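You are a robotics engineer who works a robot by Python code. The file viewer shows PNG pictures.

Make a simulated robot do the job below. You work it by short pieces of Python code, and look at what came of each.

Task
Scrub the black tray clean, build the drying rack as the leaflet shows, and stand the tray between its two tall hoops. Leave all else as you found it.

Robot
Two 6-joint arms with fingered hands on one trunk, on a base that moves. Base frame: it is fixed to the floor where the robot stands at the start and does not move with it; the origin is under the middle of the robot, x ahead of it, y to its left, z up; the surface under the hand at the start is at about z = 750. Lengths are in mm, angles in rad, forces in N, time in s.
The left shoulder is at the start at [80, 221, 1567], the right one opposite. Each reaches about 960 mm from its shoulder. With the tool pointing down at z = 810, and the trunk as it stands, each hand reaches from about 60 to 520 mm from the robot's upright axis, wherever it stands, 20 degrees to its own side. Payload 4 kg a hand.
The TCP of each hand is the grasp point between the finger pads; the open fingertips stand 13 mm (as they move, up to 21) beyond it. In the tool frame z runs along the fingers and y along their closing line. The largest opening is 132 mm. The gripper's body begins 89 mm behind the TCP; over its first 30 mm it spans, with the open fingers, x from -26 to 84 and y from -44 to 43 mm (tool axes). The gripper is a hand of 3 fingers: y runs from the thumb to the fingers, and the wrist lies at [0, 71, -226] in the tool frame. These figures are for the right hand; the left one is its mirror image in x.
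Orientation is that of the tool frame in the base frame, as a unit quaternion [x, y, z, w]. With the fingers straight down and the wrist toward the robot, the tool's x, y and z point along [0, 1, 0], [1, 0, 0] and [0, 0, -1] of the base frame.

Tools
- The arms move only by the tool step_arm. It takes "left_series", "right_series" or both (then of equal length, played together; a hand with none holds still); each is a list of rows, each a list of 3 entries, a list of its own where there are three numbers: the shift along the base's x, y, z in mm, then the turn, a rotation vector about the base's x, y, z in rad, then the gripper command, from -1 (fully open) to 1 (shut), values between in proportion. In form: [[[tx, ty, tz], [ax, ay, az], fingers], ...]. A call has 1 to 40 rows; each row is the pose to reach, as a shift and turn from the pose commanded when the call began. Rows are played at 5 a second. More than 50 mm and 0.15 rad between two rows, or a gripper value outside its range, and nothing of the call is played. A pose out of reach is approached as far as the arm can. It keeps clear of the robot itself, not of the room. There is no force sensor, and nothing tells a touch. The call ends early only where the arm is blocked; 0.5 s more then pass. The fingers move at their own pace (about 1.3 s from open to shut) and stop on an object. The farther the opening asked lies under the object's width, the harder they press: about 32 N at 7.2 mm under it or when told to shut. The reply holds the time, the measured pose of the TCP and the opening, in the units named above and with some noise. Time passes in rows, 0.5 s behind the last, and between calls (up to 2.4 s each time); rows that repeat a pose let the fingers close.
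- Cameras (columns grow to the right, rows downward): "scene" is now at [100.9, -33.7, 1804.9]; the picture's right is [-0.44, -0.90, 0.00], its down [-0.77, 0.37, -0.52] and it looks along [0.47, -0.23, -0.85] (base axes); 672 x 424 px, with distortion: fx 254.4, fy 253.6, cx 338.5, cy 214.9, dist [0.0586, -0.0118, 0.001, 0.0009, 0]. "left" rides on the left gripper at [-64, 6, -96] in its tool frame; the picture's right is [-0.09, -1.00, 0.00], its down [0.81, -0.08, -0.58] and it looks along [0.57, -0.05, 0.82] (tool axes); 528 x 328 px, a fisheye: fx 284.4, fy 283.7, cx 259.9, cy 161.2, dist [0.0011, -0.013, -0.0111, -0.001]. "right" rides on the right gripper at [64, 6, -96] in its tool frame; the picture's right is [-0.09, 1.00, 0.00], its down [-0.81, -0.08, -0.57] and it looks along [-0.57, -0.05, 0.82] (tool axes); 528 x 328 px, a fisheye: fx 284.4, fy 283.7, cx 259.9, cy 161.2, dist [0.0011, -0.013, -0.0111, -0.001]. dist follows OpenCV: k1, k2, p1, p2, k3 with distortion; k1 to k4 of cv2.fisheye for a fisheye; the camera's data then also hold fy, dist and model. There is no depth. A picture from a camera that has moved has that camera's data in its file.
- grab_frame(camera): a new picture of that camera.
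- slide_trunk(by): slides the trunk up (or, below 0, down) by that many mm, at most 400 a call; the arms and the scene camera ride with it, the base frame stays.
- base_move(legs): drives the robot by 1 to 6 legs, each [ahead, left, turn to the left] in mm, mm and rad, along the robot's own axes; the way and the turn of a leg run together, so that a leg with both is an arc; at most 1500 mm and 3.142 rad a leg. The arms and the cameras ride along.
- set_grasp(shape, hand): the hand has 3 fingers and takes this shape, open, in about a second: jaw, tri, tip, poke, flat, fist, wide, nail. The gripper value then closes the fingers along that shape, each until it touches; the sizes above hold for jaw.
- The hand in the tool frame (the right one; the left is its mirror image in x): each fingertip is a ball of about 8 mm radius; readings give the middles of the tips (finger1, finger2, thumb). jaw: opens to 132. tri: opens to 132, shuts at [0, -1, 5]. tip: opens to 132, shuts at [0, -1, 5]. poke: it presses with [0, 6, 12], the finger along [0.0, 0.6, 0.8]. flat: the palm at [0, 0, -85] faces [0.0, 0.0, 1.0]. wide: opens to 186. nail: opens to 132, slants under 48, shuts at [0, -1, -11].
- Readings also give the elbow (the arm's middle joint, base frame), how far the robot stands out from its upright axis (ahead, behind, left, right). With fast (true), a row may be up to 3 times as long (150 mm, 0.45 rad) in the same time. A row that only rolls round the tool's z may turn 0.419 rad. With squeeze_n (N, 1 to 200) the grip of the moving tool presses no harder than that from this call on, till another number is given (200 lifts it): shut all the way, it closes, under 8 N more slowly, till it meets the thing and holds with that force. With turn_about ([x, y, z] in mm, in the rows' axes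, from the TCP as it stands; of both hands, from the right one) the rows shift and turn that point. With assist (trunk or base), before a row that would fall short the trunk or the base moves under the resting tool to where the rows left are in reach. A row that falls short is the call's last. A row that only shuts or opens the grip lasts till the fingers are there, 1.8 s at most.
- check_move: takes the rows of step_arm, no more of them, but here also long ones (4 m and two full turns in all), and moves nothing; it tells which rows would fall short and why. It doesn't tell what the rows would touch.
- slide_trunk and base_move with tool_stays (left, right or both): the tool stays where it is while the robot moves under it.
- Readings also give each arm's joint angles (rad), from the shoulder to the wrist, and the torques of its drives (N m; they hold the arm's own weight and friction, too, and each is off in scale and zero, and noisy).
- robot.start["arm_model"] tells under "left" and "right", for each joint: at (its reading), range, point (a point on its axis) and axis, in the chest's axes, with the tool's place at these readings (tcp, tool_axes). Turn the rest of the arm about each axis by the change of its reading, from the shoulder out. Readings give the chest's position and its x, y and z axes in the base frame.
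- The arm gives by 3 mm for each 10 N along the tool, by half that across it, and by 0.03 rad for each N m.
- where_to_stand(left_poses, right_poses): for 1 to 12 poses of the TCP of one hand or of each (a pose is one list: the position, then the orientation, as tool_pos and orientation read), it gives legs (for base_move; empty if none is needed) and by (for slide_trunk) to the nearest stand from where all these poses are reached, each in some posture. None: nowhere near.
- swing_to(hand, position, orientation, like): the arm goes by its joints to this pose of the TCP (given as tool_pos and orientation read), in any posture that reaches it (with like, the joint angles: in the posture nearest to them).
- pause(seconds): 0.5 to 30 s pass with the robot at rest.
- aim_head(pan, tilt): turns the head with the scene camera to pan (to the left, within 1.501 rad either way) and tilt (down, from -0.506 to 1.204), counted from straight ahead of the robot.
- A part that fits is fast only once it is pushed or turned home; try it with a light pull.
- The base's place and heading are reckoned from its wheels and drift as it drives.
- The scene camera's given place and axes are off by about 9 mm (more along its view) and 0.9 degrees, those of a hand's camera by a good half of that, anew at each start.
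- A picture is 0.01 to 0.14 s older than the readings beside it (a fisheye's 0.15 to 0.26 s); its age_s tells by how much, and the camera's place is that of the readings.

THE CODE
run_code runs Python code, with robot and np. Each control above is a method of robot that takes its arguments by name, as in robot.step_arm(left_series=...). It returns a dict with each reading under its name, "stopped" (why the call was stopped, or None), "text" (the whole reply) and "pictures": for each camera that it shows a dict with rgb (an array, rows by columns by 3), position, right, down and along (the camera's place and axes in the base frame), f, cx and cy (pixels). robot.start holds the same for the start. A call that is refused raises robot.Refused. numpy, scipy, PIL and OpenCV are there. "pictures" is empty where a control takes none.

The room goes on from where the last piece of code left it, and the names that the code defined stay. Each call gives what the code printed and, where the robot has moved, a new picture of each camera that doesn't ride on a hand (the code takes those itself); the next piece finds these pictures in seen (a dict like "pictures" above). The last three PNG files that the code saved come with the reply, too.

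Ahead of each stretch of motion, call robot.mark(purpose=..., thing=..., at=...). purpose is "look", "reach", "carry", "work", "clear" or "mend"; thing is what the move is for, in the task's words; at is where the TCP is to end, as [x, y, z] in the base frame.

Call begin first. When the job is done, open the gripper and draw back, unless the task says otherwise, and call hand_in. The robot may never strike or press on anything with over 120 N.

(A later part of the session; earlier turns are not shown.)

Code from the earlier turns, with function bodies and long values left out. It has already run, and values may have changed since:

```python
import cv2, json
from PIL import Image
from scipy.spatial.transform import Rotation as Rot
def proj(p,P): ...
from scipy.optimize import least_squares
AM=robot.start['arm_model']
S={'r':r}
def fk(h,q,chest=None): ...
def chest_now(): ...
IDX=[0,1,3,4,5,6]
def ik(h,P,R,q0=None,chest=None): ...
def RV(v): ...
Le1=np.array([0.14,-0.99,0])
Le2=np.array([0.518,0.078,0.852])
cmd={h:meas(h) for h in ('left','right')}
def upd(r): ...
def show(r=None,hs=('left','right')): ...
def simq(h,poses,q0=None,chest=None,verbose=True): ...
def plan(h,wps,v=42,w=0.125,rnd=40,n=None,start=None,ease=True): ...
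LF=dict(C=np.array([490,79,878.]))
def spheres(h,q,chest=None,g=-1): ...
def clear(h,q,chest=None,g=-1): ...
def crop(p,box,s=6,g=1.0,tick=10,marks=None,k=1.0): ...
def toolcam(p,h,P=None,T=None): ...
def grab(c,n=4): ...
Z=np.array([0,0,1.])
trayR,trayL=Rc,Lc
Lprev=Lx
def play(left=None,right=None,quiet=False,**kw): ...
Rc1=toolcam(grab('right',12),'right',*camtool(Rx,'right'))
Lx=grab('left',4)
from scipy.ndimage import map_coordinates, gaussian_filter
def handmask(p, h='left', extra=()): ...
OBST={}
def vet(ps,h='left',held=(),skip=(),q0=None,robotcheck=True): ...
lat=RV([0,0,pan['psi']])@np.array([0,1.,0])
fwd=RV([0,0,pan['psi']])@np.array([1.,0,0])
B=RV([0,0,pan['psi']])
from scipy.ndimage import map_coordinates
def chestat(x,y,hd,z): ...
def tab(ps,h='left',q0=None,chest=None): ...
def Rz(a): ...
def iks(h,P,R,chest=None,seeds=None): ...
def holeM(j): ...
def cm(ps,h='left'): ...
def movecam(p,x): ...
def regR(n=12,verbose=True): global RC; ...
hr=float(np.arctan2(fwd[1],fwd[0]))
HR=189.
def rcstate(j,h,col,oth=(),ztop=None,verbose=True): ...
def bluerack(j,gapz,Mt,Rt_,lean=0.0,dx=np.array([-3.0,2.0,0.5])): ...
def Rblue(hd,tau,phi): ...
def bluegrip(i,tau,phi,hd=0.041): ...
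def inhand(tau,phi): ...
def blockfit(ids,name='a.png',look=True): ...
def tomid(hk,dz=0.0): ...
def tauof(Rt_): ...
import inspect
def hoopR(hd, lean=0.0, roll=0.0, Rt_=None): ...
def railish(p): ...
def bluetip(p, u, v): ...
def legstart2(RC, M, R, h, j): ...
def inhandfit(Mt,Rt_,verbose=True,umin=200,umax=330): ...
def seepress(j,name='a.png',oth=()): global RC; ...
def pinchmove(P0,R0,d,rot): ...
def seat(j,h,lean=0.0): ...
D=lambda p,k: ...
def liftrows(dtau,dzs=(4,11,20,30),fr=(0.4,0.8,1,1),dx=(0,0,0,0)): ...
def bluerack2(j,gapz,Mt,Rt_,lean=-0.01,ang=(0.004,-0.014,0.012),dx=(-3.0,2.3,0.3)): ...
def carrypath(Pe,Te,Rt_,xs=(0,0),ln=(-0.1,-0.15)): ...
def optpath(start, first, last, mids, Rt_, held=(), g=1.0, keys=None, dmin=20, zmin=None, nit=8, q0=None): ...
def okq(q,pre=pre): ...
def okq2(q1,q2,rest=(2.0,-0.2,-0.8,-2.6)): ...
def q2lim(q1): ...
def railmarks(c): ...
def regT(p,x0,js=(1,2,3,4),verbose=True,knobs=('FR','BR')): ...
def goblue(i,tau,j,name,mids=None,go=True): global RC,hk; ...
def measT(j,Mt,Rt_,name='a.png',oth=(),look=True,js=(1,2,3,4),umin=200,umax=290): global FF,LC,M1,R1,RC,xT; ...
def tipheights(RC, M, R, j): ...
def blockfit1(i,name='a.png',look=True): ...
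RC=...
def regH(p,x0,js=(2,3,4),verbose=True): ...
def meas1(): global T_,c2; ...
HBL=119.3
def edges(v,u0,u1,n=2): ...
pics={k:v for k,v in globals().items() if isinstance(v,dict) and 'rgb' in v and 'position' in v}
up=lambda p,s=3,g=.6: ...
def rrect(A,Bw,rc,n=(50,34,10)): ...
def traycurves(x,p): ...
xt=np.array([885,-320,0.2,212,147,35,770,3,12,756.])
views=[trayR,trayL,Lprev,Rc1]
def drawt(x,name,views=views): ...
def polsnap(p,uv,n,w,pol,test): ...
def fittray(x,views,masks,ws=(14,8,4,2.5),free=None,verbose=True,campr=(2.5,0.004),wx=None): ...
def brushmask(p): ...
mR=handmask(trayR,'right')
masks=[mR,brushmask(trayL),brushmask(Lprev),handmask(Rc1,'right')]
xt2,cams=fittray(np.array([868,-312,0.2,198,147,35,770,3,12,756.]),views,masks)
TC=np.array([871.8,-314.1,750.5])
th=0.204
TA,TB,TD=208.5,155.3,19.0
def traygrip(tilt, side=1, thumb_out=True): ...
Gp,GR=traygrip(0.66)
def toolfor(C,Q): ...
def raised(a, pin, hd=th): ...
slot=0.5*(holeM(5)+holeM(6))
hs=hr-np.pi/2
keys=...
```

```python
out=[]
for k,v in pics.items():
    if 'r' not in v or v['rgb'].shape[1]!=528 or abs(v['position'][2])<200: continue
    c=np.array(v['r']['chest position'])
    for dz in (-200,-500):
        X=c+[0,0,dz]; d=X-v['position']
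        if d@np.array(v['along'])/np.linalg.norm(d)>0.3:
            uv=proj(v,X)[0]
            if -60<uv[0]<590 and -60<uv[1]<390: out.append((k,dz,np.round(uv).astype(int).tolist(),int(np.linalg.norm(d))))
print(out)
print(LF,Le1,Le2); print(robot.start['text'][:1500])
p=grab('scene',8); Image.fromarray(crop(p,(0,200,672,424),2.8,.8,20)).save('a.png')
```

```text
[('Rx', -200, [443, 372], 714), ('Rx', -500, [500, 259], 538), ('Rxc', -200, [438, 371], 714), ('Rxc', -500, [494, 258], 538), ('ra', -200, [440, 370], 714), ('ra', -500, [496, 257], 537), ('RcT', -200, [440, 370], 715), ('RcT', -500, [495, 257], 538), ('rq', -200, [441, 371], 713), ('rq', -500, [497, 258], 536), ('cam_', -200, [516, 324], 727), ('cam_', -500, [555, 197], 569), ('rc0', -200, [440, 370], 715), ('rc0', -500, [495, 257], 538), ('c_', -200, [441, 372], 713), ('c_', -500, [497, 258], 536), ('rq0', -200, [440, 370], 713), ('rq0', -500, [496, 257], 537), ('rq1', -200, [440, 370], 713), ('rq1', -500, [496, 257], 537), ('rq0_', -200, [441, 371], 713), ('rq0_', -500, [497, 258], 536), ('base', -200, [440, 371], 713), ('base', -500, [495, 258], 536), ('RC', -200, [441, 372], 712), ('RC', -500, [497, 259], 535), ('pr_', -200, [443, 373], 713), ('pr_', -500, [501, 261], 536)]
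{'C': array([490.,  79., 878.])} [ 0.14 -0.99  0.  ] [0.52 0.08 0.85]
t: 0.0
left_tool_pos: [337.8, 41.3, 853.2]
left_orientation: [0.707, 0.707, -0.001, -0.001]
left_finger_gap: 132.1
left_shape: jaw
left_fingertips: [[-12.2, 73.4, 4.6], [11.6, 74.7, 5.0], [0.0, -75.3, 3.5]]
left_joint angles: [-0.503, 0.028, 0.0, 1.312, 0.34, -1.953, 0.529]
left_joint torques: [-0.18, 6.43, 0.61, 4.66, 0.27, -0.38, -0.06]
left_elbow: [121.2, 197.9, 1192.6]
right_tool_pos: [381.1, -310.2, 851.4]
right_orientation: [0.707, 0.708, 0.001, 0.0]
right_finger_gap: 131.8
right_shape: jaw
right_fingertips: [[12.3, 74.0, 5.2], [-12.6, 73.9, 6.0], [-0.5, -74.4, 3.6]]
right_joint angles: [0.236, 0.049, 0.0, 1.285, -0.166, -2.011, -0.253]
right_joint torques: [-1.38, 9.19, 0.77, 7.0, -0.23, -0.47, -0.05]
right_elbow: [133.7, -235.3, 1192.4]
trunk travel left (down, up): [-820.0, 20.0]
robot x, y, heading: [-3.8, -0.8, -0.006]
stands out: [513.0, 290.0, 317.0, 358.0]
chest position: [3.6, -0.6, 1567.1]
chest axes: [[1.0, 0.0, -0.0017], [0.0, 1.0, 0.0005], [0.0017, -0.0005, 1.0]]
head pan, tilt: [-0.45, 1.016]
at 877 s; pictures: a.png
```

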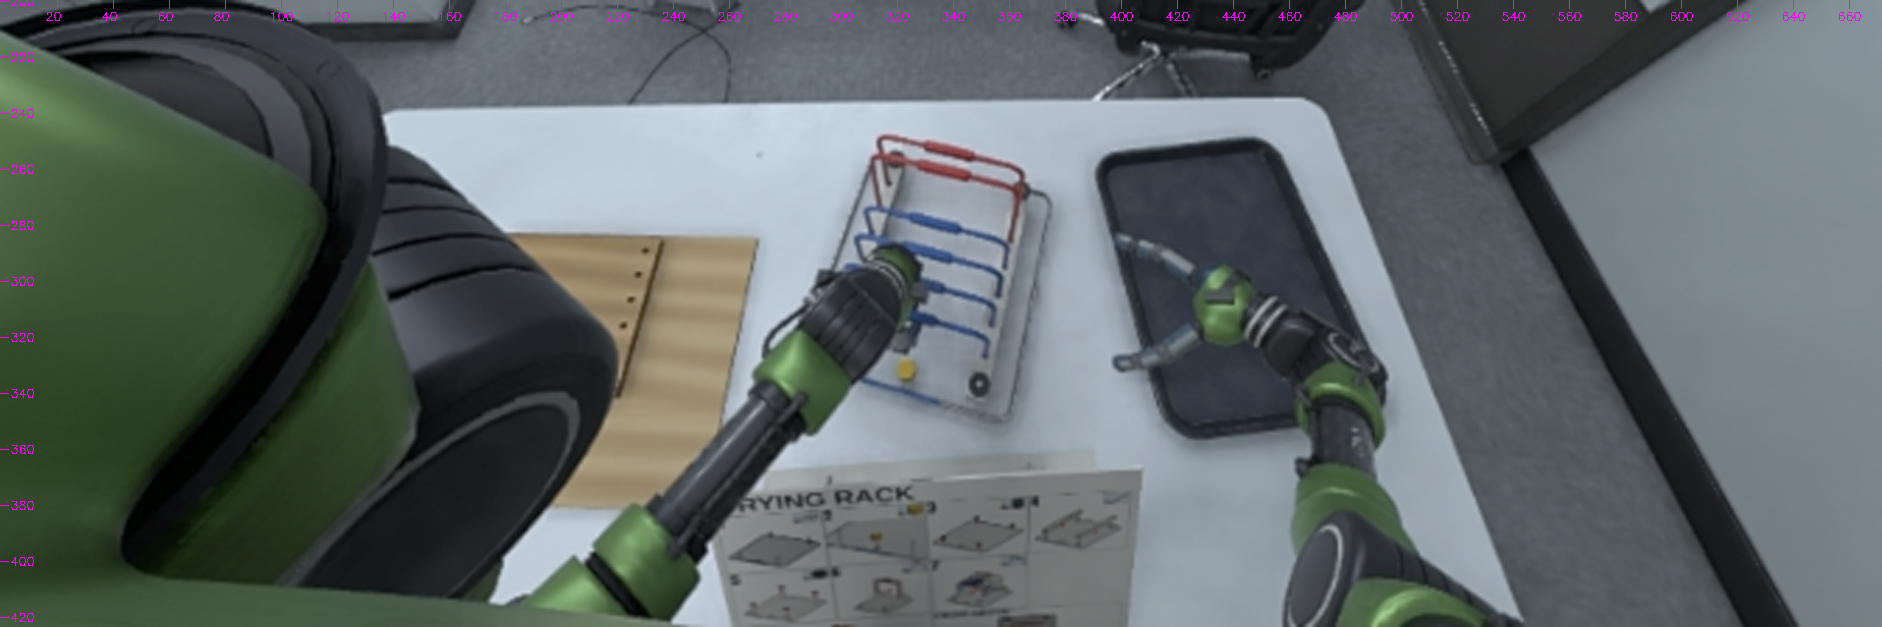

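```python
c,C=chest_now(); mk=[u for dz in range(-600,-150,50) for dx in (0,100,200) for u in proj(RC,c+C@np.array([dx,0,dz]))]
im=np.ascontiguousarray(crop(RC,(380,180,528,328),7,.6,0,mk)[::-1,::-1])
for dz in range(-600,-150,100):
    u=proj(RC,c+[0,0,dz])[0]; cv2.putText(im,str(dz),(int((528-u[0])*7),int((328-u[1])*7)),0,.6,(255,0,255),2)
Image.fromarray(im).save('a.png')
# postures for the right rim
Gp,GR=traygrip(0.66,-1)
def raisedB(a,pin,hd=th): Q=Rz(hd)@RV([-a,0,0]); return np.array(pin,float)-Q@Gp,Q
hs=hr+np.pi/2
keys={'G':toolfor(TC,Rz(th)),'half':toolfor(*raisedB(0.8,(880,-380,975))),'V':toolfor(*raisedB(1.57,(850,-220,1060))),'yaw':toolfor(*raisedB(1.57,(870,-100,1290),0.8)),'top':toolfor(*raisedB(1.57,np.r_[slot[:2],1295],hs)),'seat':toolfor(*raisedB(1.57,np.r_[slot[:2],1105],hs))}
for z in (1580,1400,1340):
  ch=chestat(388,58.5,-0.263,z)
  for k,(P,R) in keys.items(): print(z,k,np.round(P),np.round(P+R@[0,71,-226]),[np.round(q[[0,1,3,4,5,6]],2).tolist() for q in iks('right',P,R,ch)])
```

```text
1580 G [ 902. -460.  767.] [ 919. -540.  990.] []
1580 half [ 880. -380.  975.] [ 859. -280. 1189.] [[-0.03, 0.23, 1.35, -0.79, -1.26, -1.88], [-0.03, 0.23, 1.35, 2.35, 1.26, 1.27]]
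1580 V [ 850. -220. 1060.] [ 805.   -3. 1143.] [[-0.67, 0.16, 1.3, -1.59, -1.78, -1.47], [-0.67, 0.16, 1.3, 1.56, 1.78, 1.67]]
1580 yaw [ 870. -100. 1290.] [ 711.   55. 1373.] [[-0.91, 0.1, 2.06, -1.51, -1.42, -2.17], [-0.91, 0.1, 2.06, 1.63, 1.42, 0.97]]
1580 top [ 910.   96. 1295.] [ 692.  139. 1378.] [[-1.1, 0.21, 1.94, -1.28, -1.1, -2.21], [-1.1, 0.21, 1.94, 1.86, 1.1, 0.93]]
1580 seat [ 910.   96. 1105.] [ 692.  139. 1188.] [[-1.1, 0.11, 1.5, -1.59, -1.03, -1.59], [-1.1, 0.11, 1.49, 1.55, 1.03, 1.55]]
1400 G [ 902. -460.  767.] [ 919. -540.  990.] []
1400 half [ 880. -380.  975.] [ 859. -280. 1189.] [[-0.03, 0.3, 1.78, -0.74, -1.63, -2.23], [-0.03, 0.3, 1.78, 2.4, 1.63, 0.91]]
1400 V [ 850. -220. 1060.] [ 805.   -3. 1143.] [[-0.67, 0.18, 1.81, -1.69, -1.74, -2.0], [-0.67, 0.18, 1.8, 1.45, 1.74, 1.14]]
1400 yaw [ 870. -100. 1290.] [ 711.   55. 1373.] [[-0.91, 0.46, 2.24, -1.45, -1.47, -2.7], [-0.91, 0.46, 2.24, 1.7, 1.47, 0.44]]
1400 top [ 910.   96. 1295.] [ 692.  139. 1378.] [[-1.1, 0.54, 2.1, -1.1, -1.28, -2.69], [-1.1, 0.54, 2.1, 2.04, 1.28, 0.45]]
1400 seat [ 910.   96. 1105.] [ 692.  139. 1188.] [[-1.1, 0.2, 1.92, -1.3, -1.09, -2.18], [-1.1, 0.2, 1.92, 1.85, 1.09, 0.96]]
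1340 G [ 902. -460.  767.] [ 919. -540.  990.] [[0.36, 0.92, 0.29, -0.03, -1.18, -2.39]]
1340 half [ 880. -380.  975.] [ 859. -280. 1189.] [[-0.03, 0.38, 1.86, -0.75, -1.74, -2.34], [-0.03, 0.38, 1.86, 2.39, 1.74, 0.81]]
1340 V [ 850. -220. 1060.] [ 805.   -3. 1143.] [[-0.67, 0.24, 1.91, -1.71, -1.72, -2.17], [-0.67, 0.24, 1.91, 1.43, 1.72, 0.97]]
1340 yaw [ 870. -100. 1290.] [ 711.   55. 1373.] [[-0.91, 0.61, 2.24, -1.43, -1.49, -2.86], [-0.91, 0.61, 2.24, 1.71, 1.49, 0.29]]
1340 top [ 910.   96. 1295.] [ 692.  139. 1378.] [[-1.1, 0.68, 2.09, -1.07, -1.35, -2.82], [-1.1, 0.68, 2.09, 2.07, 1.35, 0.32]]
1340 seat [ 910.   96. 1105.] [ 692.  139. 1188.] [[-1.1, 0.28, 2.01, -1.22, -1.14, -2.36], [-1.1, 0.28, 2.01, 1.92, 1.15, 0.79]]
at 877 s; pictures: a.png
```

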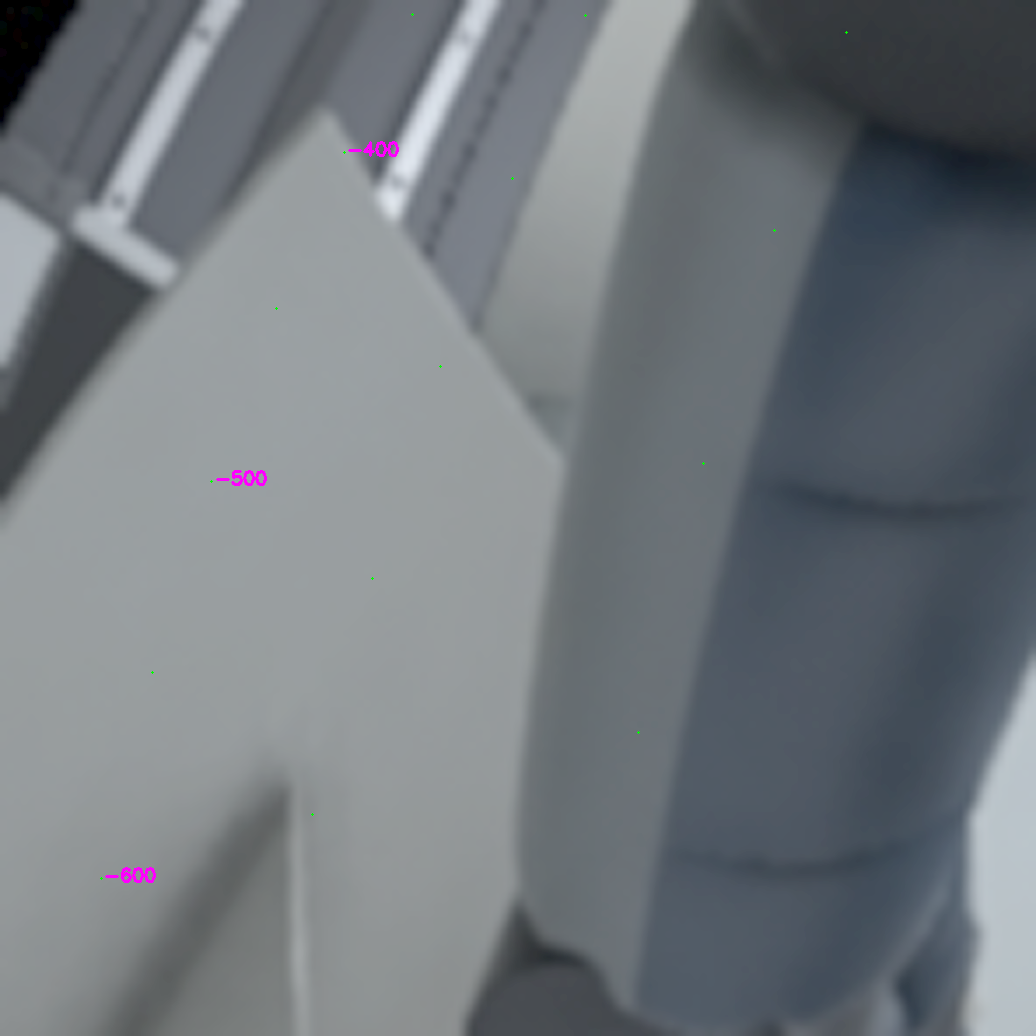

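```python
camP=np.array([-65,3,-91.]); camA=np.array([0.57,-0.05,0.82]); camA/=np.linalg.norm(camA)
lo=chestat(388,58.5,-0.263,1300); ql=np.array(S['r']['left_joint angles']); R0=cmd['left'][1]
def aimat(Cp,tgt,roll):
    a=(tgt-Cp)/np.linalg.norm(tgt-Cp); a0=R0@camA; ax=np.cross(a0,a); R=RV(a*roll)@RV(ax/np.linalg.norm(ax)*np.arccos(a0@a))@R0; return Cp-R@camP,R
for dl,z in ((430,1300),(430,1230)):
  Cp=np.r_[(slot+lat*dl)[:2],z]
  for roll in (-2.0,-1.6,-1.2,-0.8,-0.4,0):
    P,R=aimat(Cp,np.r_[slot[:2],1010],roll); q,e=ik('left',P,R,[0.8,0.3,0,1.5,0.3,-1.2,-2.3]); sp=spheres('left',q,lo,0.2)
    print(z,roll,np.round(P),np.round(q[[0,1,3,4,5,6]],2),round(e,1),'low: leaf',int(clear('left',q,lo,0.2)['leaf']),'zmin',int((sp[:,2]-sp[:,3]).min()),'lat min',int(((spheres('left',q,None,0.2)[-15:,:3]-slot)@lat).min()))
```

```text
1300 -2.0 [ 976.  426. 1239.] [ 0.71  1.23  0.04 -0.13 -2.   -2.43] 17.2 low: leaf 210 zmin 912 lat min 325
1300 -1.6 [ 975.  426. 1240.] [ 0.68  1.16  0.26 -0.1  -2.   -2.68] 24.3 low: leaf 203 zmin 911 lat min 334
1300 -1.2 [ 974.  426. 1240.] [ 0.68  0.93  0.8   0.03 -2.   -2.92] 46.8 low: leaf 169 zmin 895 lat min 347
1300 -0.8 [ 973.  426. 1240.] [ 0.73  0.63  1.49  0.25 -2.   -2.99] 33.2 low: leaf 103 zmin 912 lat min 326
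1300 -0.4 [ 972.  426. 1239.] [ 0.78  0.54  1.73  0.48 -1.99 -2.99] 54.4 low: leaf 82 zmin 929 lat min 308
1300 0 [ 972.  427. 1239.] [ 0.84  0.46  1.89  0.69 -1.89 -2.99] 100.0 low: leaf 59 zmin 912 lat min 296
1230 -2.0 [ 975.  419. 1181.] [ 0.72  1.11  0.13 -0.06 -2.   -2.44] 29.1 low: leaf 195 zmin 866 lat min 310
1230 -1.6 [ 974.  419. 1181.] [ 0.7   0.99  0.44 -0.01 -2.   -2.7 ] 0.4 low: leaf 178 zmin 857 lat min 320
1230 -1.2 [ 973.  419. 1182.] [ 0.7   0.79  0.91  0.12 -2.   -2.91] 13.4 low: leaf 140 zmin 851 lat min 326
1230 -0.8 [ 972.  420. 1182.] [ 0.74  0.6   1.37  0.32 -1.99 -2.99] 19.0 low: leaf 97 zmin 869 lat min 315
1230 -0.4 [ 971.  420. 1181.] [ 0.79  0.47  1.63  0.52 -1.88 -2.99] 61.4 low: leaf 65 zmin 890 lat min 300
1230 0 [ 970.  421. 1180.] [ 0.84  0.37  1.81  0.68 -1.77 -2.99] 110.5 low: leaf 36 zmin 897 lat min 286
at 877 s; pictures: none, as the robot has not moved
```

```python
cl=toolcam(Lx,'left',np.zeros(3),np.eye(3)); camP=cl['position']
def fpark(x):
    q=np.zeros(7); q[IDX]=x; P,R,J=fk('left',q); Cp=P+R@camP; sp=spheres('left',q,lo,-0.2)
    uv=proj(cl,(np.array([np.r_[slot[:2],990.],np.r_[slot[:2],804.]])-P)@R)
    return np.r_[(Cp-slot)@fwd*0.3,np.maximum(0,np.abs(uv[:,0]-260)-110)*.2,np.maximum(0,np.abs(uv[:,1]-150)-130)*.2,max(0,110-clear('left',q,lo,-0.2)['leaf'])*.3,max(0,860-(sp[:,2]-sp[:,3]).min())*.3,np.maximum(0,340-((sp[12:,:3]-slot)@lat-sp[12:,3]).min())*.3,np.linalg.norm(Cp-np.r_[slot[:2],990.])*.01,(x-ql[IDX])*.5]
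lo_=np.array([-1.8,-1.1,.3,-2.7,-1.9,-2.85]); hi_=np.array([1.8,2.1,2.5,2.7,-0.3,2.85])
s=least_squares(fpark,[0.75,0.75,1.0,0.1,-1.7,-2.7],bounds=(lo_,hi_)); qp=np.zeros(7); qp[IDX]=s.x; Pp,Rp,J=fk('left',qp); Cp=Pp+Rp@camP
print(qp,Pp,Cp,B.T@(Cp-slot),proj(cl,(np.array([np.r_[slot[:2],z] for z in (1300,990.,804.)])-Pp)@Rp),clear('left',qp,lo,-0.2),np.round(s.fun,1))
```

```text
[ 0.81  0.67  0.    1.27  0.2  -1.74 -2.67] [1037.64  466.78 1179.23] [ 999.15  554.34 1236.69] [  0.01 466.68 432.99] [[  4.42 164.91]
 [149.93  55.5 ]
 [218.8   19.83]] {'leaf': np.float64(109.8993538678701), 'red': np.float64(44.08858809617105), 'blue': np.float64(119.48515937388106)} [ 0.   0.   0.   0.   0.   0.   0.1  0.1  5.3  0.5  0.6 -0.3  0.2 -0.6 -0.1]
at 877 s; pictures: none, as the robot has not moved
```

```python
OBST['rack1']=seat(1,HBL,0)
P0,R0=cmd['left'][0].copy(),cmd['left'][1].copy()
rel=[pinchmove(P0,R0,[f,l,dz],[ro,0,0])+(g,) for f,l,dz,ro,g in ((-1,0,4,0,0.74),(-1,2,17,0.0,0.74),(0,10,42,0.02,0.7))]
qa=simq('left',rel)[-1]; qm=np.array([0.0,-0.3,0,2.05,-0.3,-1.15,-2.6])
def jway(h,qs,n=8,chest=None):
    out=[]
    for a,b in zip(qs[:-1],qs[1:]): out+=[fk(h,a+(b-a)*t,chest)[:2] for t in np.linspace(0,1,n+1)[1:]]
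    return out
W=jway('left',[qa,qm,qp],2); wps=[(w[0],w[1],g) for w,g in zip(W,(0.5,0.2,-0.2,-0.6))]
psL=rel+plan('left',wps,v=44,w=0.14,rnd=60,start=rel[-1]); tab(psL); print(vet(psL[2:],'left'),[D(p,'rack2') for p in rel],[D(p,'rack1') for p in rel],cm(psL))
PG,RG=toolfor(TC,Rz(th)); qr=np.array(S['r']['right_joint angles'])
for up_ in (70,110):
    q,e=ik('right',PG+Z*up_,RG,[0.36,0.7,0,0.9,0,-1.5,-2.4],lo); print(q,e)
    print([np.round(fk('right',qr+(q-qr)*t)[0]).astype(int).tolist() for t in np.linspace(0,1,9)],[int((lambda s:(s[:,2]-s[:,3]).min())(spheres('right',qr+(q-qr)*t,None,-1))) for t in np.linspace(0,1,9)])
print(ik('right',PG,RG,[0.36,0.7,0,0.9,0,-1.5,-2.4],lo))
```

```text
left rows 3 worst err 0.0 max jump 0.09 end [-0.25 -0.6   0.    2.03 -0.25 -0.72 -2.63] min [-0.29 -0.6   0.    1.9  -0.3  -0.72 -2.63] max [-0.25 -0.56  0.    2.03 -0.25 -0.62 -2.54]
1 [731 132 906] 4.55 [-0.29 -0.56  1.9  -0.3  -0.62 -2.54] 90
2 [731 134 919] 4.55 [-0.27 -0.58  1.94 -0.28 -0.65 -2.57] 101
3 [734 141 944] 4.55 [-0.25 -0.6   2.03 -0.25 -0.72 -2.63] 108
4 [754 147 953] 4.61 [-0.2  -0.55  2.04 -0.25 -0.79 -2.64] 128
5 [791 159 971] -1.55 [-0.12 -0.46  2.05 -0.27 -0.93 -2.62] 126
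6 [823 175 992] -1.43 [-0.05 -0.37  2.05 -0.28 -1.06 -2.61] 122
7 [ 856  196 1008] -1.32 [ 0.06 -0.27  2.03 -0.25 -1.17 -2.64] 124
8 [ 890  219 1019] -1.23 [ 0.18 -0.15  1.97 -0.18 -1.26 -2.67] 129
9 [ 924  243 1027] -1.14 [ 0.28 -0.03  1.87 -0.12 -1.34 -2.67] 129
10 [ 956  268 1038] -1.06 [ 0.36  0.1   1.76 -0.07 -1.42 -2.66] 141
11 [ 980  298 1055] -0.99 [ 0.45  0.2   1.68 -0.02 -1.49 -2.66] 162
12 [ 995  330 1078] -0.94 [ 0.53  0.29  1.62  0.03 -1.55 -2.67] 185
13 [1005  363 1102] -0.91 [ 0.61  0.37  1.57  0.08 -1.62 -2.68] 208
14 [1015  396 1127] -0.87 [ 0.68  0.45  1.5   0.12 -1.67 -2.68] 235
15 [1026  429 1151] -0.84 [ 0.74  0.55  1.41  0.16 -1.71 -2.68] 266
16 [1034  455 1171] -0.81 [ 0.79  0.63  1.32  0.19 -1.74 -2.67] 294
17 [1038  467 1179] -0.8 [ 0.81  0.67  1.27  0.2  -1.74 -2.67] 307
left rows 15 worst err 0.0 max jump 0.14 end [ 0.81  0.67  0.    1.27  0.2  -1.74 -2.67] min [-0.25 -0.6   0.    1.27 -0.28 -1.74 -2.68] max [ 0.81  0.67  0.    2.05  0.2  -0.72 -2.61]
  leaf 108 arms 258 {'rack5': (31, 4), 'rack2': (24, 0), 'rack1': (21, 0)} every row is in reach
True [np.float64(0.0), np.float64(7.0), np.float64(22.8)] [np.float64(0.7), np.float64(1.8), np.float64(20.0)] every row is in reach
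[ 0.36  0.75  0.    0.94 -0.03 -1.67 -2.4 ] 4.973151477276141e-13
[[777, -137, 881], [895, -237, 890], [970, -353, 916], [998, -459, 943], [991, -533, 964], [969, -564, 981], [945, -552, 1004], [924, -511, 1047], [901, -460, 1117]] [836, 854, 872, 899, 925, 954, 986, 1008, 1058]
[ 0.36  0.77  0.    1.04 -0.03 -1.78 -2.4 ] 1.2532549996285816e-11
[[777, -137, 881], [900, -242, 893], [977, -363, 925], [1004, -472, 959], [997, -546, 985], [973, -574, 1006], [949, -559, 1034], [927, -514, 1082], [901, -461, 1157]] [836, 856, 880, 913, 945, 979, 1016, 1043, 1098]
(array([ 0.36,  0.79,  0.  ,  0.67, -0.03, -1.44, -2.39]), np.float64(6.144579310132149e-13))
at 877 s; pictures: scene
```

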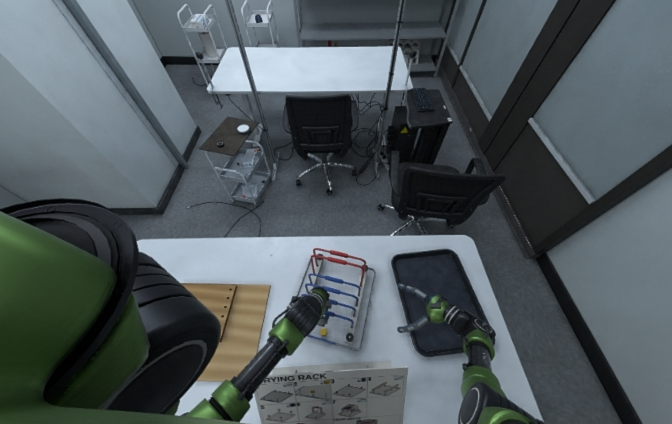

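```python
tab(psL,'left')
ok=vet(psL,'left',skip=())
print(ok,[round(p[2],2) for p in psL])
```

```text
1 [731 132 906] 4.55 [-0.29 -0.56  1.9  -0.3  -0.62 -2.54] 90
2 [731 134 919] 4.55 [-0.27 -0.58  1.94 -0.28 -0.65 -2.57] 101
3 [734 141 944] 4.55 [-0.25 -0.6   2.03 -0.25 -0.72 -2.63] 108
4 [754 147 953] 4.61 [-0.2  -0.55  2.04 -0.25 -0.79 -2.64] 128
5 [791 159 971] -1.55 [-0.12 -0.46  2.05 -0.27 -0.93 -2.62] 126
6 [823 175 992] -1.43 [-0.05 -0.37  2.05 -0.28 -1.06 -2.61] 122
7 [ 856  196 1008] -1.32 [ 0.06 -0.27  2.03 -0.25 -1.17 -2.64] 124
8 [ 890  219 1019] -1.23 [ 0.18 -0.15  1.97 -0.18 -1.26 -2.67] 129
9 [ 924  243 1027] -1.14 [ 0.28 -0.03  1.87 -0.12 -1.34 -2.67] 129
10 [ 956  268 1038] -1.06 [ 0.36  0.1   1.76 -0.07 -1.42 -2.66] 141
11 [ 980  298 1055] -0.99 [ 0.45  0.2   1.68 -0.02 -1.49 -2.66] 162
12 [ 995  330 1078] -0.94 [ 0.53  0.29  1.62  0.03 -1.55 -2.67] 185
13 [1005  363 1102] -0.91 [ 0.61  0.37  1.57  0.08 -1.62 -2.68] 208
14 [1015  396 1127] -0.87 [ 0.68  0.45  1.5   0.12 -1.67 -2.68] 235
15 [1026  429 1151] -0.84 [ 0.74  0.55  1.41  0.16 -1.71 -2.68] 266
16 [1034  455 1171] -0.81 [ 0.79  0.63  1.32  0.19 -1.74 -2.67] 294
17 [1038  467 1179] -0.8 [ 0.81  0.67  1.27  0.2  -1.74 -2.67] 307
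left rows 17 worst err 0.0 max jump 0.14 end [ 0.81  0.67  0.    1.27  0.2  -1.74 -2.67] min [-0.29 -0.6   0.    1.27 -0.3  -1.74 -2.68] max [ 0.81  0.67  0.    2.05  0.2  -0.62 -2.54]
  leaf 90 arms 244 {'rack5': (31, 6), 'rack3': (34, 0), 'rack2': (2, 0), 'rack1': (0, 0)} every row is in reach
False [0.74, 0.74, 0.7, np.float64(0.63), np.float64(0.5), np.float64(0.33), np.float64(0.18), np.float64(0.07), np.float64(-0.03), np.float64(-0.13), np.float64(-0.23), np.float64(-0.31), np.float64(-0.38), np.float64(-0.45), np.float64(-0.52), np.float64(-0.58), np.float64(-0.6)]
at 877 s; pictures: scene
```

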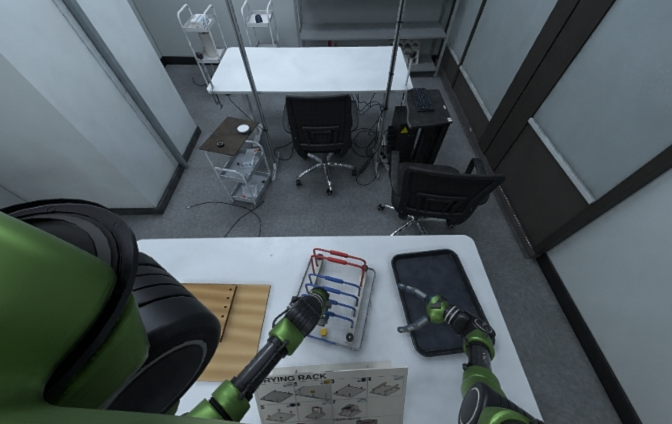

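```python
robot.mark(purpose='clear',thing='blue hoop',at=[float(v) for v in psL[-1][0]])
play(left=psL,squeeze_n=200)
pr=grab('right'); pl=grab('left'); psn=grab('scene')
Image.fromarray(np.vstack([crop(pr,(0,0,528,328),2,.8,0),crop(pl,(0,0,528,328),2,.8,0)])).save('a.png')
Image.fromarray(crop(psn,(270,220,510,380),6,.8,20)).save('b.png')
```

```text
left t 881.1 pos [1033.5  468.  1176.8] err [-4.14  1.22 -2.43] rot [-0.009, -0.003, 0.005] gap 106.1 q [ 0.82  0.65  0.    1.3   0.21 -1.76 -2.67] tq [ 0.35 15.31  0.55  5.17  0.34  0.14 -0.05]
at 881 s; pictures: scene, a.png, b.png
```

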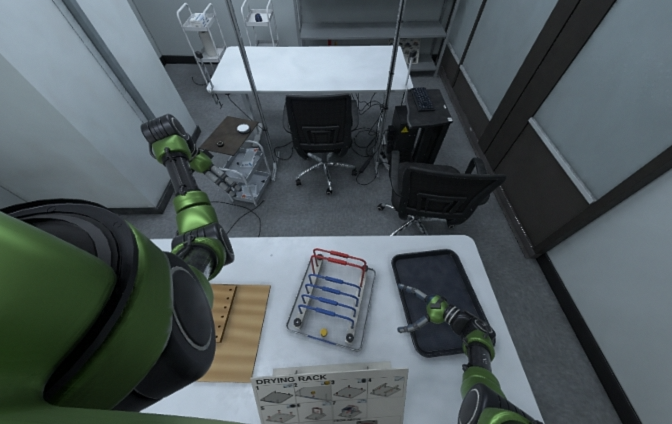

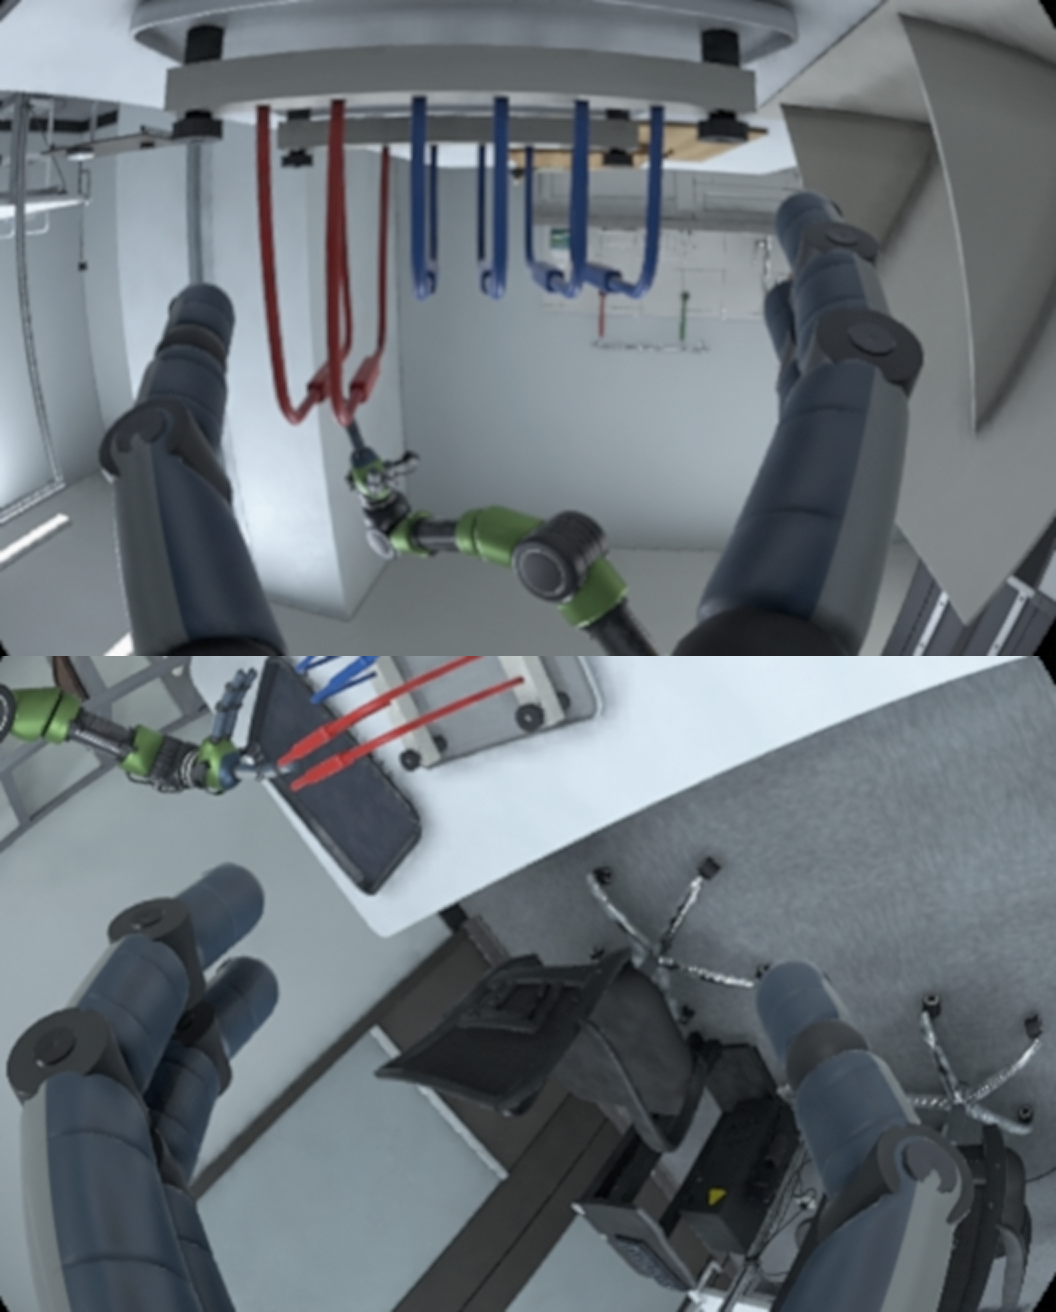

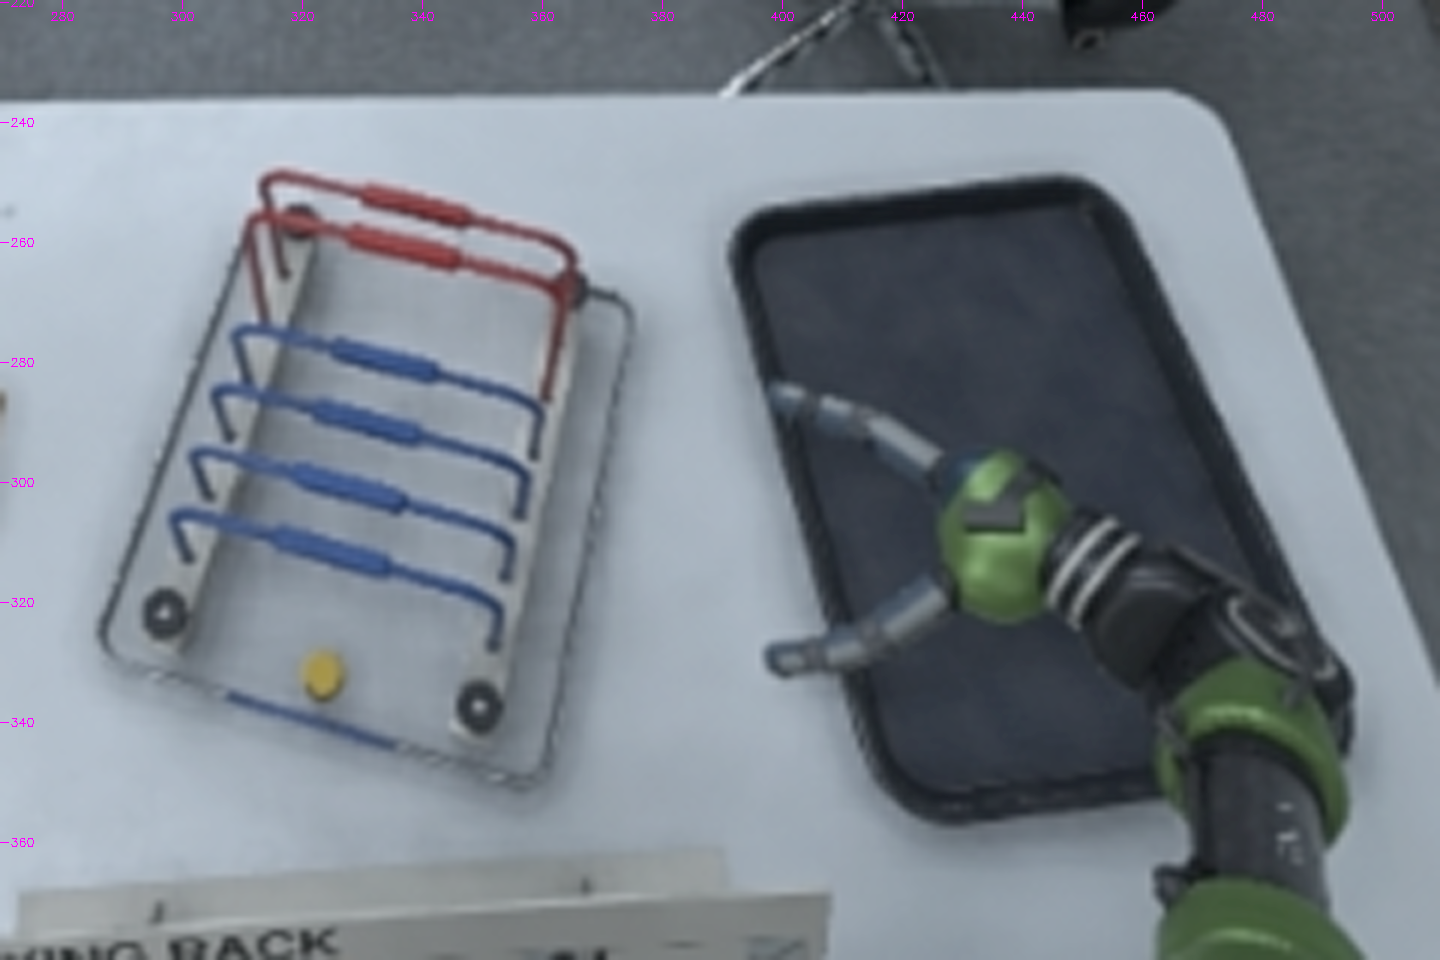

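```python
RC=regR()
print(HR,HBL) if not isinstance(HR,(list,tuple,dict)) else None
HS={}
for j,h,col in [(6,HR,'r'),(5,HR,'r'),(4,HBL,'b'),(3,HBL,'b'),(2,HBL,'b'),(1,HBL,'b')]:
    try:
        print(j,end=' '); HS[j]=rcstate(j,h,col)
    except Exception as e: print('err',e)
PL_home=grab('left',12); PS_home=grab('scene',12)
```

```text
fit [0.01, 0.522, 0.0, -0.001, -0.0, -0.002] rms 0.38
189.0 119.3
6 RC: bar z 974.18 depth 18.52 top fwd,lat [-5.41 -0.01] roll,lean,yaw [0.0, -0.0322, -0.0015]
5 RC: bar z 974.26 depth 18.44 top fwd,lat [ 6.26 -0.01] roll,lean,yaw [-0.0, 0.0338, -0.0007]
4 RC: bar z 904.54 depth 18.46 top fwd,lat [ 0.71 -0.01] roll,lean,yaw [-0.0, 0.0008, -0.003]
3 RC: bar z 904.44 depth 18.56 top fwd,lat [ 0.2  -0.03] roll,lean,yaw [-0.0, -0.0014, -0.0014]
2 RC: bar z 904.1 depth 18.9 top fwd,lat [ 0.56 -0.02] roll,lean,yaw [-0.0, 0.0036, -0.0005]
1 RC: bar z 904.45 depth 18.55 top fwd,lat [2.96 0.01] roll,lean,yaw [0.0, 0.0283, -0.0003]
at 881 s; pictures: none, as the robot has not moved
```

```python
q0=np.array(S['r']['right_joint angles']); print(q0, chest_now() if callable(chest_now) else chest_now)
PA=PG+Z*(280+95)
qA,e=ik('right',PA,RG,np.array([0.36,0.76,0,1.0,-0.03,-1.7,-2.4])); print(qA,e)
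for t in np.linspace(0,1,11):
    q=q0+(qA-q0)*t; P,R,J=fk('right',q); s=spheres('right',q,None,-1)
    dr=min((np.linalg.norm(s[:,None,:3]-OBST[k][None],axis=2).min(1)-s[:,3]).min() for k in OBST)
    print(round(t,1),np.round(P).astype(int),np.round(R[:,2],2),'low',int((s[:,2]-s[:,3]).min()),'leaf',int(clear('right',q)['leaf']),'rack',int(dr))
qL=np.array(S['r']['left_joint angles'])
for z in (1580,1450,1300):
    ch=chestat(388.3,58.5,-0.263,z)
    for h,q in (('left',qL),('right',qA)):
        s=spheres(h,q,ch,-1); dr=min((np.linalg.norm(s[:,None,:3]-OBST[k][None],axis=2).min(1)-s[:,3]).min() for k in OBST)
        print(z,h,'low',int((s[:,2]-s[:,3]).min()),{k:int(v) for k,v in clear(h,q,ch).items()},'rack',int(dr))
```

```text
[ 0.26  0.14  0.    0.74 -1.6   1.2  -1.  ] (array([ 391.9,   60. , 1580.8]), array([[ 0.97,  0.26,  0.  ],
       [-0.26,  0.97,  0.  ],
       [-0.  , -0.  ,  1.  ]]))
[ 0.36  0.76  0.    1.01 -0.02 -1.74 -2.4 ] 3.5876291617454744e-12
0.0 [ 777 -134  881] [ 0.06  0.91 -0.41] low 836 leaf 114 rack 127
0.1 [ 877 -214  888] [ 0.37  0.75 -0.55] low 853 leaf 128 rack 188
0.2 [ 950 -309  909] [ 0.59  0.51 -0.63] low 867 leaf 147 rack 247
0.3 [ 991 -403  935] [ 0.69  0.24 -0.69] low 889 leaf 170 rack 323
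0.4 [1003 -484  959] [ 0.67  0.03 -0.74] low 914 leaf 197 rack 394
0.5 [ 995 -540  977] [ 0.57 -0.1  -0.82] low 938 leaf 225 rack 405
0.6 [ 977 -567  993] [ 0.43 -0.11 -0.9 ] low 963 leaf 247 rack 420
0.7 [ 957 -565 1011] [ 0.29 -0.   -0.96] low 994 leaf 265 rack 437
0.8 [ 939 -540 1038] [ 0.15  0.18 -0.97] low 1012 leaf 285 rack 455
0.9 [ 922 -501 1082] [ 0.02  0.4  -0.92] low 1039 leaf 306 rack 441
1.0 [ 902 -460 1142] [-0.12  0.6  -0.79] low 1083 leaf 327 rack 447
1580 left low 1124 {'leaf': 300, 'red': 265, 'blue': 368} rack 340
1580 right low 1084 {'leaf': 328, 'red': 887, 'blue': 912} rack 449
1450 left low 994 {'leaf': 207, 'red': 160, 'blue': 249} rack 255
1450 right low 954 {'leaf': 230, 'red': 836, 'blue': 847} rack 398
1300 left low 844 {'leaf': 105, 'red': 41, 'blue': 114} rack 141
1300 right low 804 {'leaf': 141, 'red': 788, 'blue': 779} rack 350
at 881 s; pictures: none, as the robot has not moved
```

```python
robot.mark(purpose='reach',thing='black tray',at=[float(v) for v in PG])
r=upd(robot.swing_to(hand='right',position=[float(v) for v in PA],orientation=[float(v) for v in Rot.from_matrix(RG).as_quat()],like=[float(v) for v in qA]))
print(r['text'][:1500])
cmd['right']=(PA.copy(),RG.copy()); show()
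V1=grab('right',8)
Image.fromarray(crop(V1,(0,0,528,328),2.5,.8,20)).save('a.png')
```

```text
t: 886.0
left_tool_pos: [1033.8, 467.9, 1176.9]
left_orientation: [0.889, -0.325, 0.03, 0.322]
left_finger_gap: 106.1
left_shape: jaw
left_fingertips: [[-12.7, 59.6, 5.7], [11.9, 59.6, 5.9], [-0.1, -61.7, 4.4]]
left_joint angles: [0.819, 0.649, 0.0, 1.304, 0.211, -1.761, -2.67]
left_joint torques: [-0.12, 15.19, 0.52, 5.11, 0.22, 0.07, -0.01]
left_elbow: [740.7, 387.6, 1301.2]
right_tool_pos: [902.9, -459.2, 1142.0]
right_orientation: [-0.095, 0.941, 0.323, -0.033]
right_finger_gap: 131.3
right_shape: jaw
right_fingertips: [[13.0, 73.5, 4.7], [-11.9, 74.2, 5.1], [0.7, -75.3, 4.0]]
right_joint angles: [0.36, 0.747, 0.0, 1.035, -0.024, -1.752, -2.402]
right_joint torques: [-1.57, 21.89, 0.38, 8.37, 0.0, -0.09, -0.02]
right_elbow: [633.0, -338.0, 1332.2]
trunk travel left (down, up): [-833.0, 7.0]
robot x, y, heading: [388.4, 58.5, -0.263]
stands out: [721.0, 290.0, 706.0, 493.0]
chest position: [393.4, 58.6, 1581.0]
chest axes: [[0.9653, -0.261, -0.0032], [0.261, 0.9653, -0.0006], [0.0032, -0.0003, 1.0]]
head pan, tilt: [0.353, 0.949]
left t 886.0 pos [1033.8  467.9 1176.9] err [-3.84  1.12 -2.33] rot [-0.009, -0.003, 0.005] gap 106.1 q [ 0.82  0.65  0.    1.3   0.21 -1.76 -2.67] tq [-0.12 15.19  0.52  5.11  0.22  0.07 -0.01]
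right t 886.0 pos [ 902.9 -459.2 1142. ] err [ 0.99  0.45 -0.5 ] rot [0.001, 0.001, -0.003] gap 131.3 q [ 0.36  0.75  0.    1.03 -0.02 -1.75 -2.4 ] tq [-1.57 21.89  0.38  8.37  0.   -0.09 -0.02]
at 886 s; pictures: scene, a.png
```

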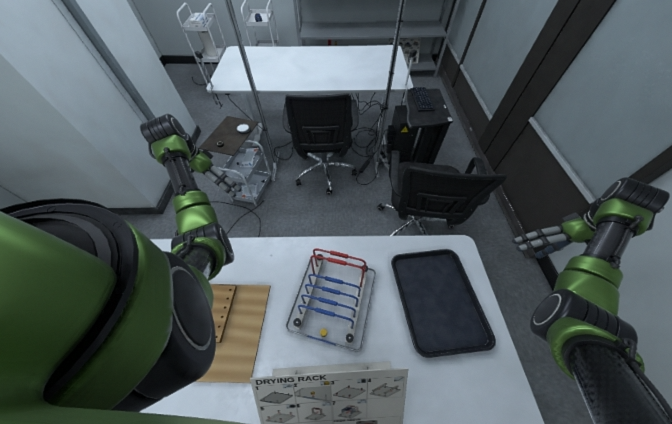

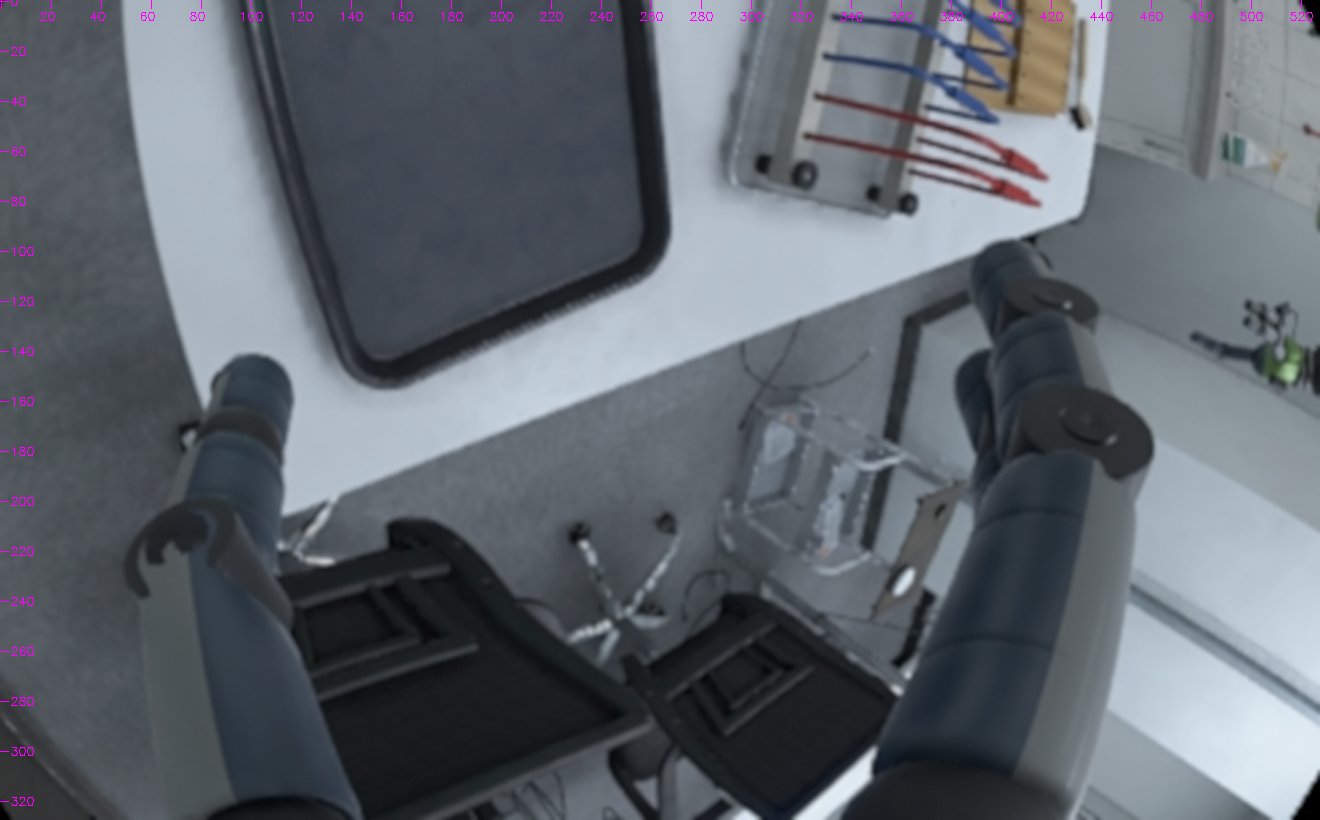

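```python
print(np.round(xt2[:10],3))
c1=toolcam(V1,'right'); m1=handmask(V1,'right')
SC1=grab('scene',12)
o,f_,vh=traycurves(xt2,c1)
o2,f2,_=traycurves(xt2,SC1)
Image.fromarray(crop(c1,(60,0,300,180),6,.7,10,list(proj(c1,o))+list(proj(c1,f_)))).save('a.png')
Image.fromarray(crop(SC1,(380,235,510,370),8,.7,10,list(proj(SC1,o2)))).save('b.png')
```

```text
[ 871.77 -314.13    0.2   208.54  155.19   47.77  767.88    0.46   19.47  753.76]
at 886 s; pictures: a.png, b.png
```

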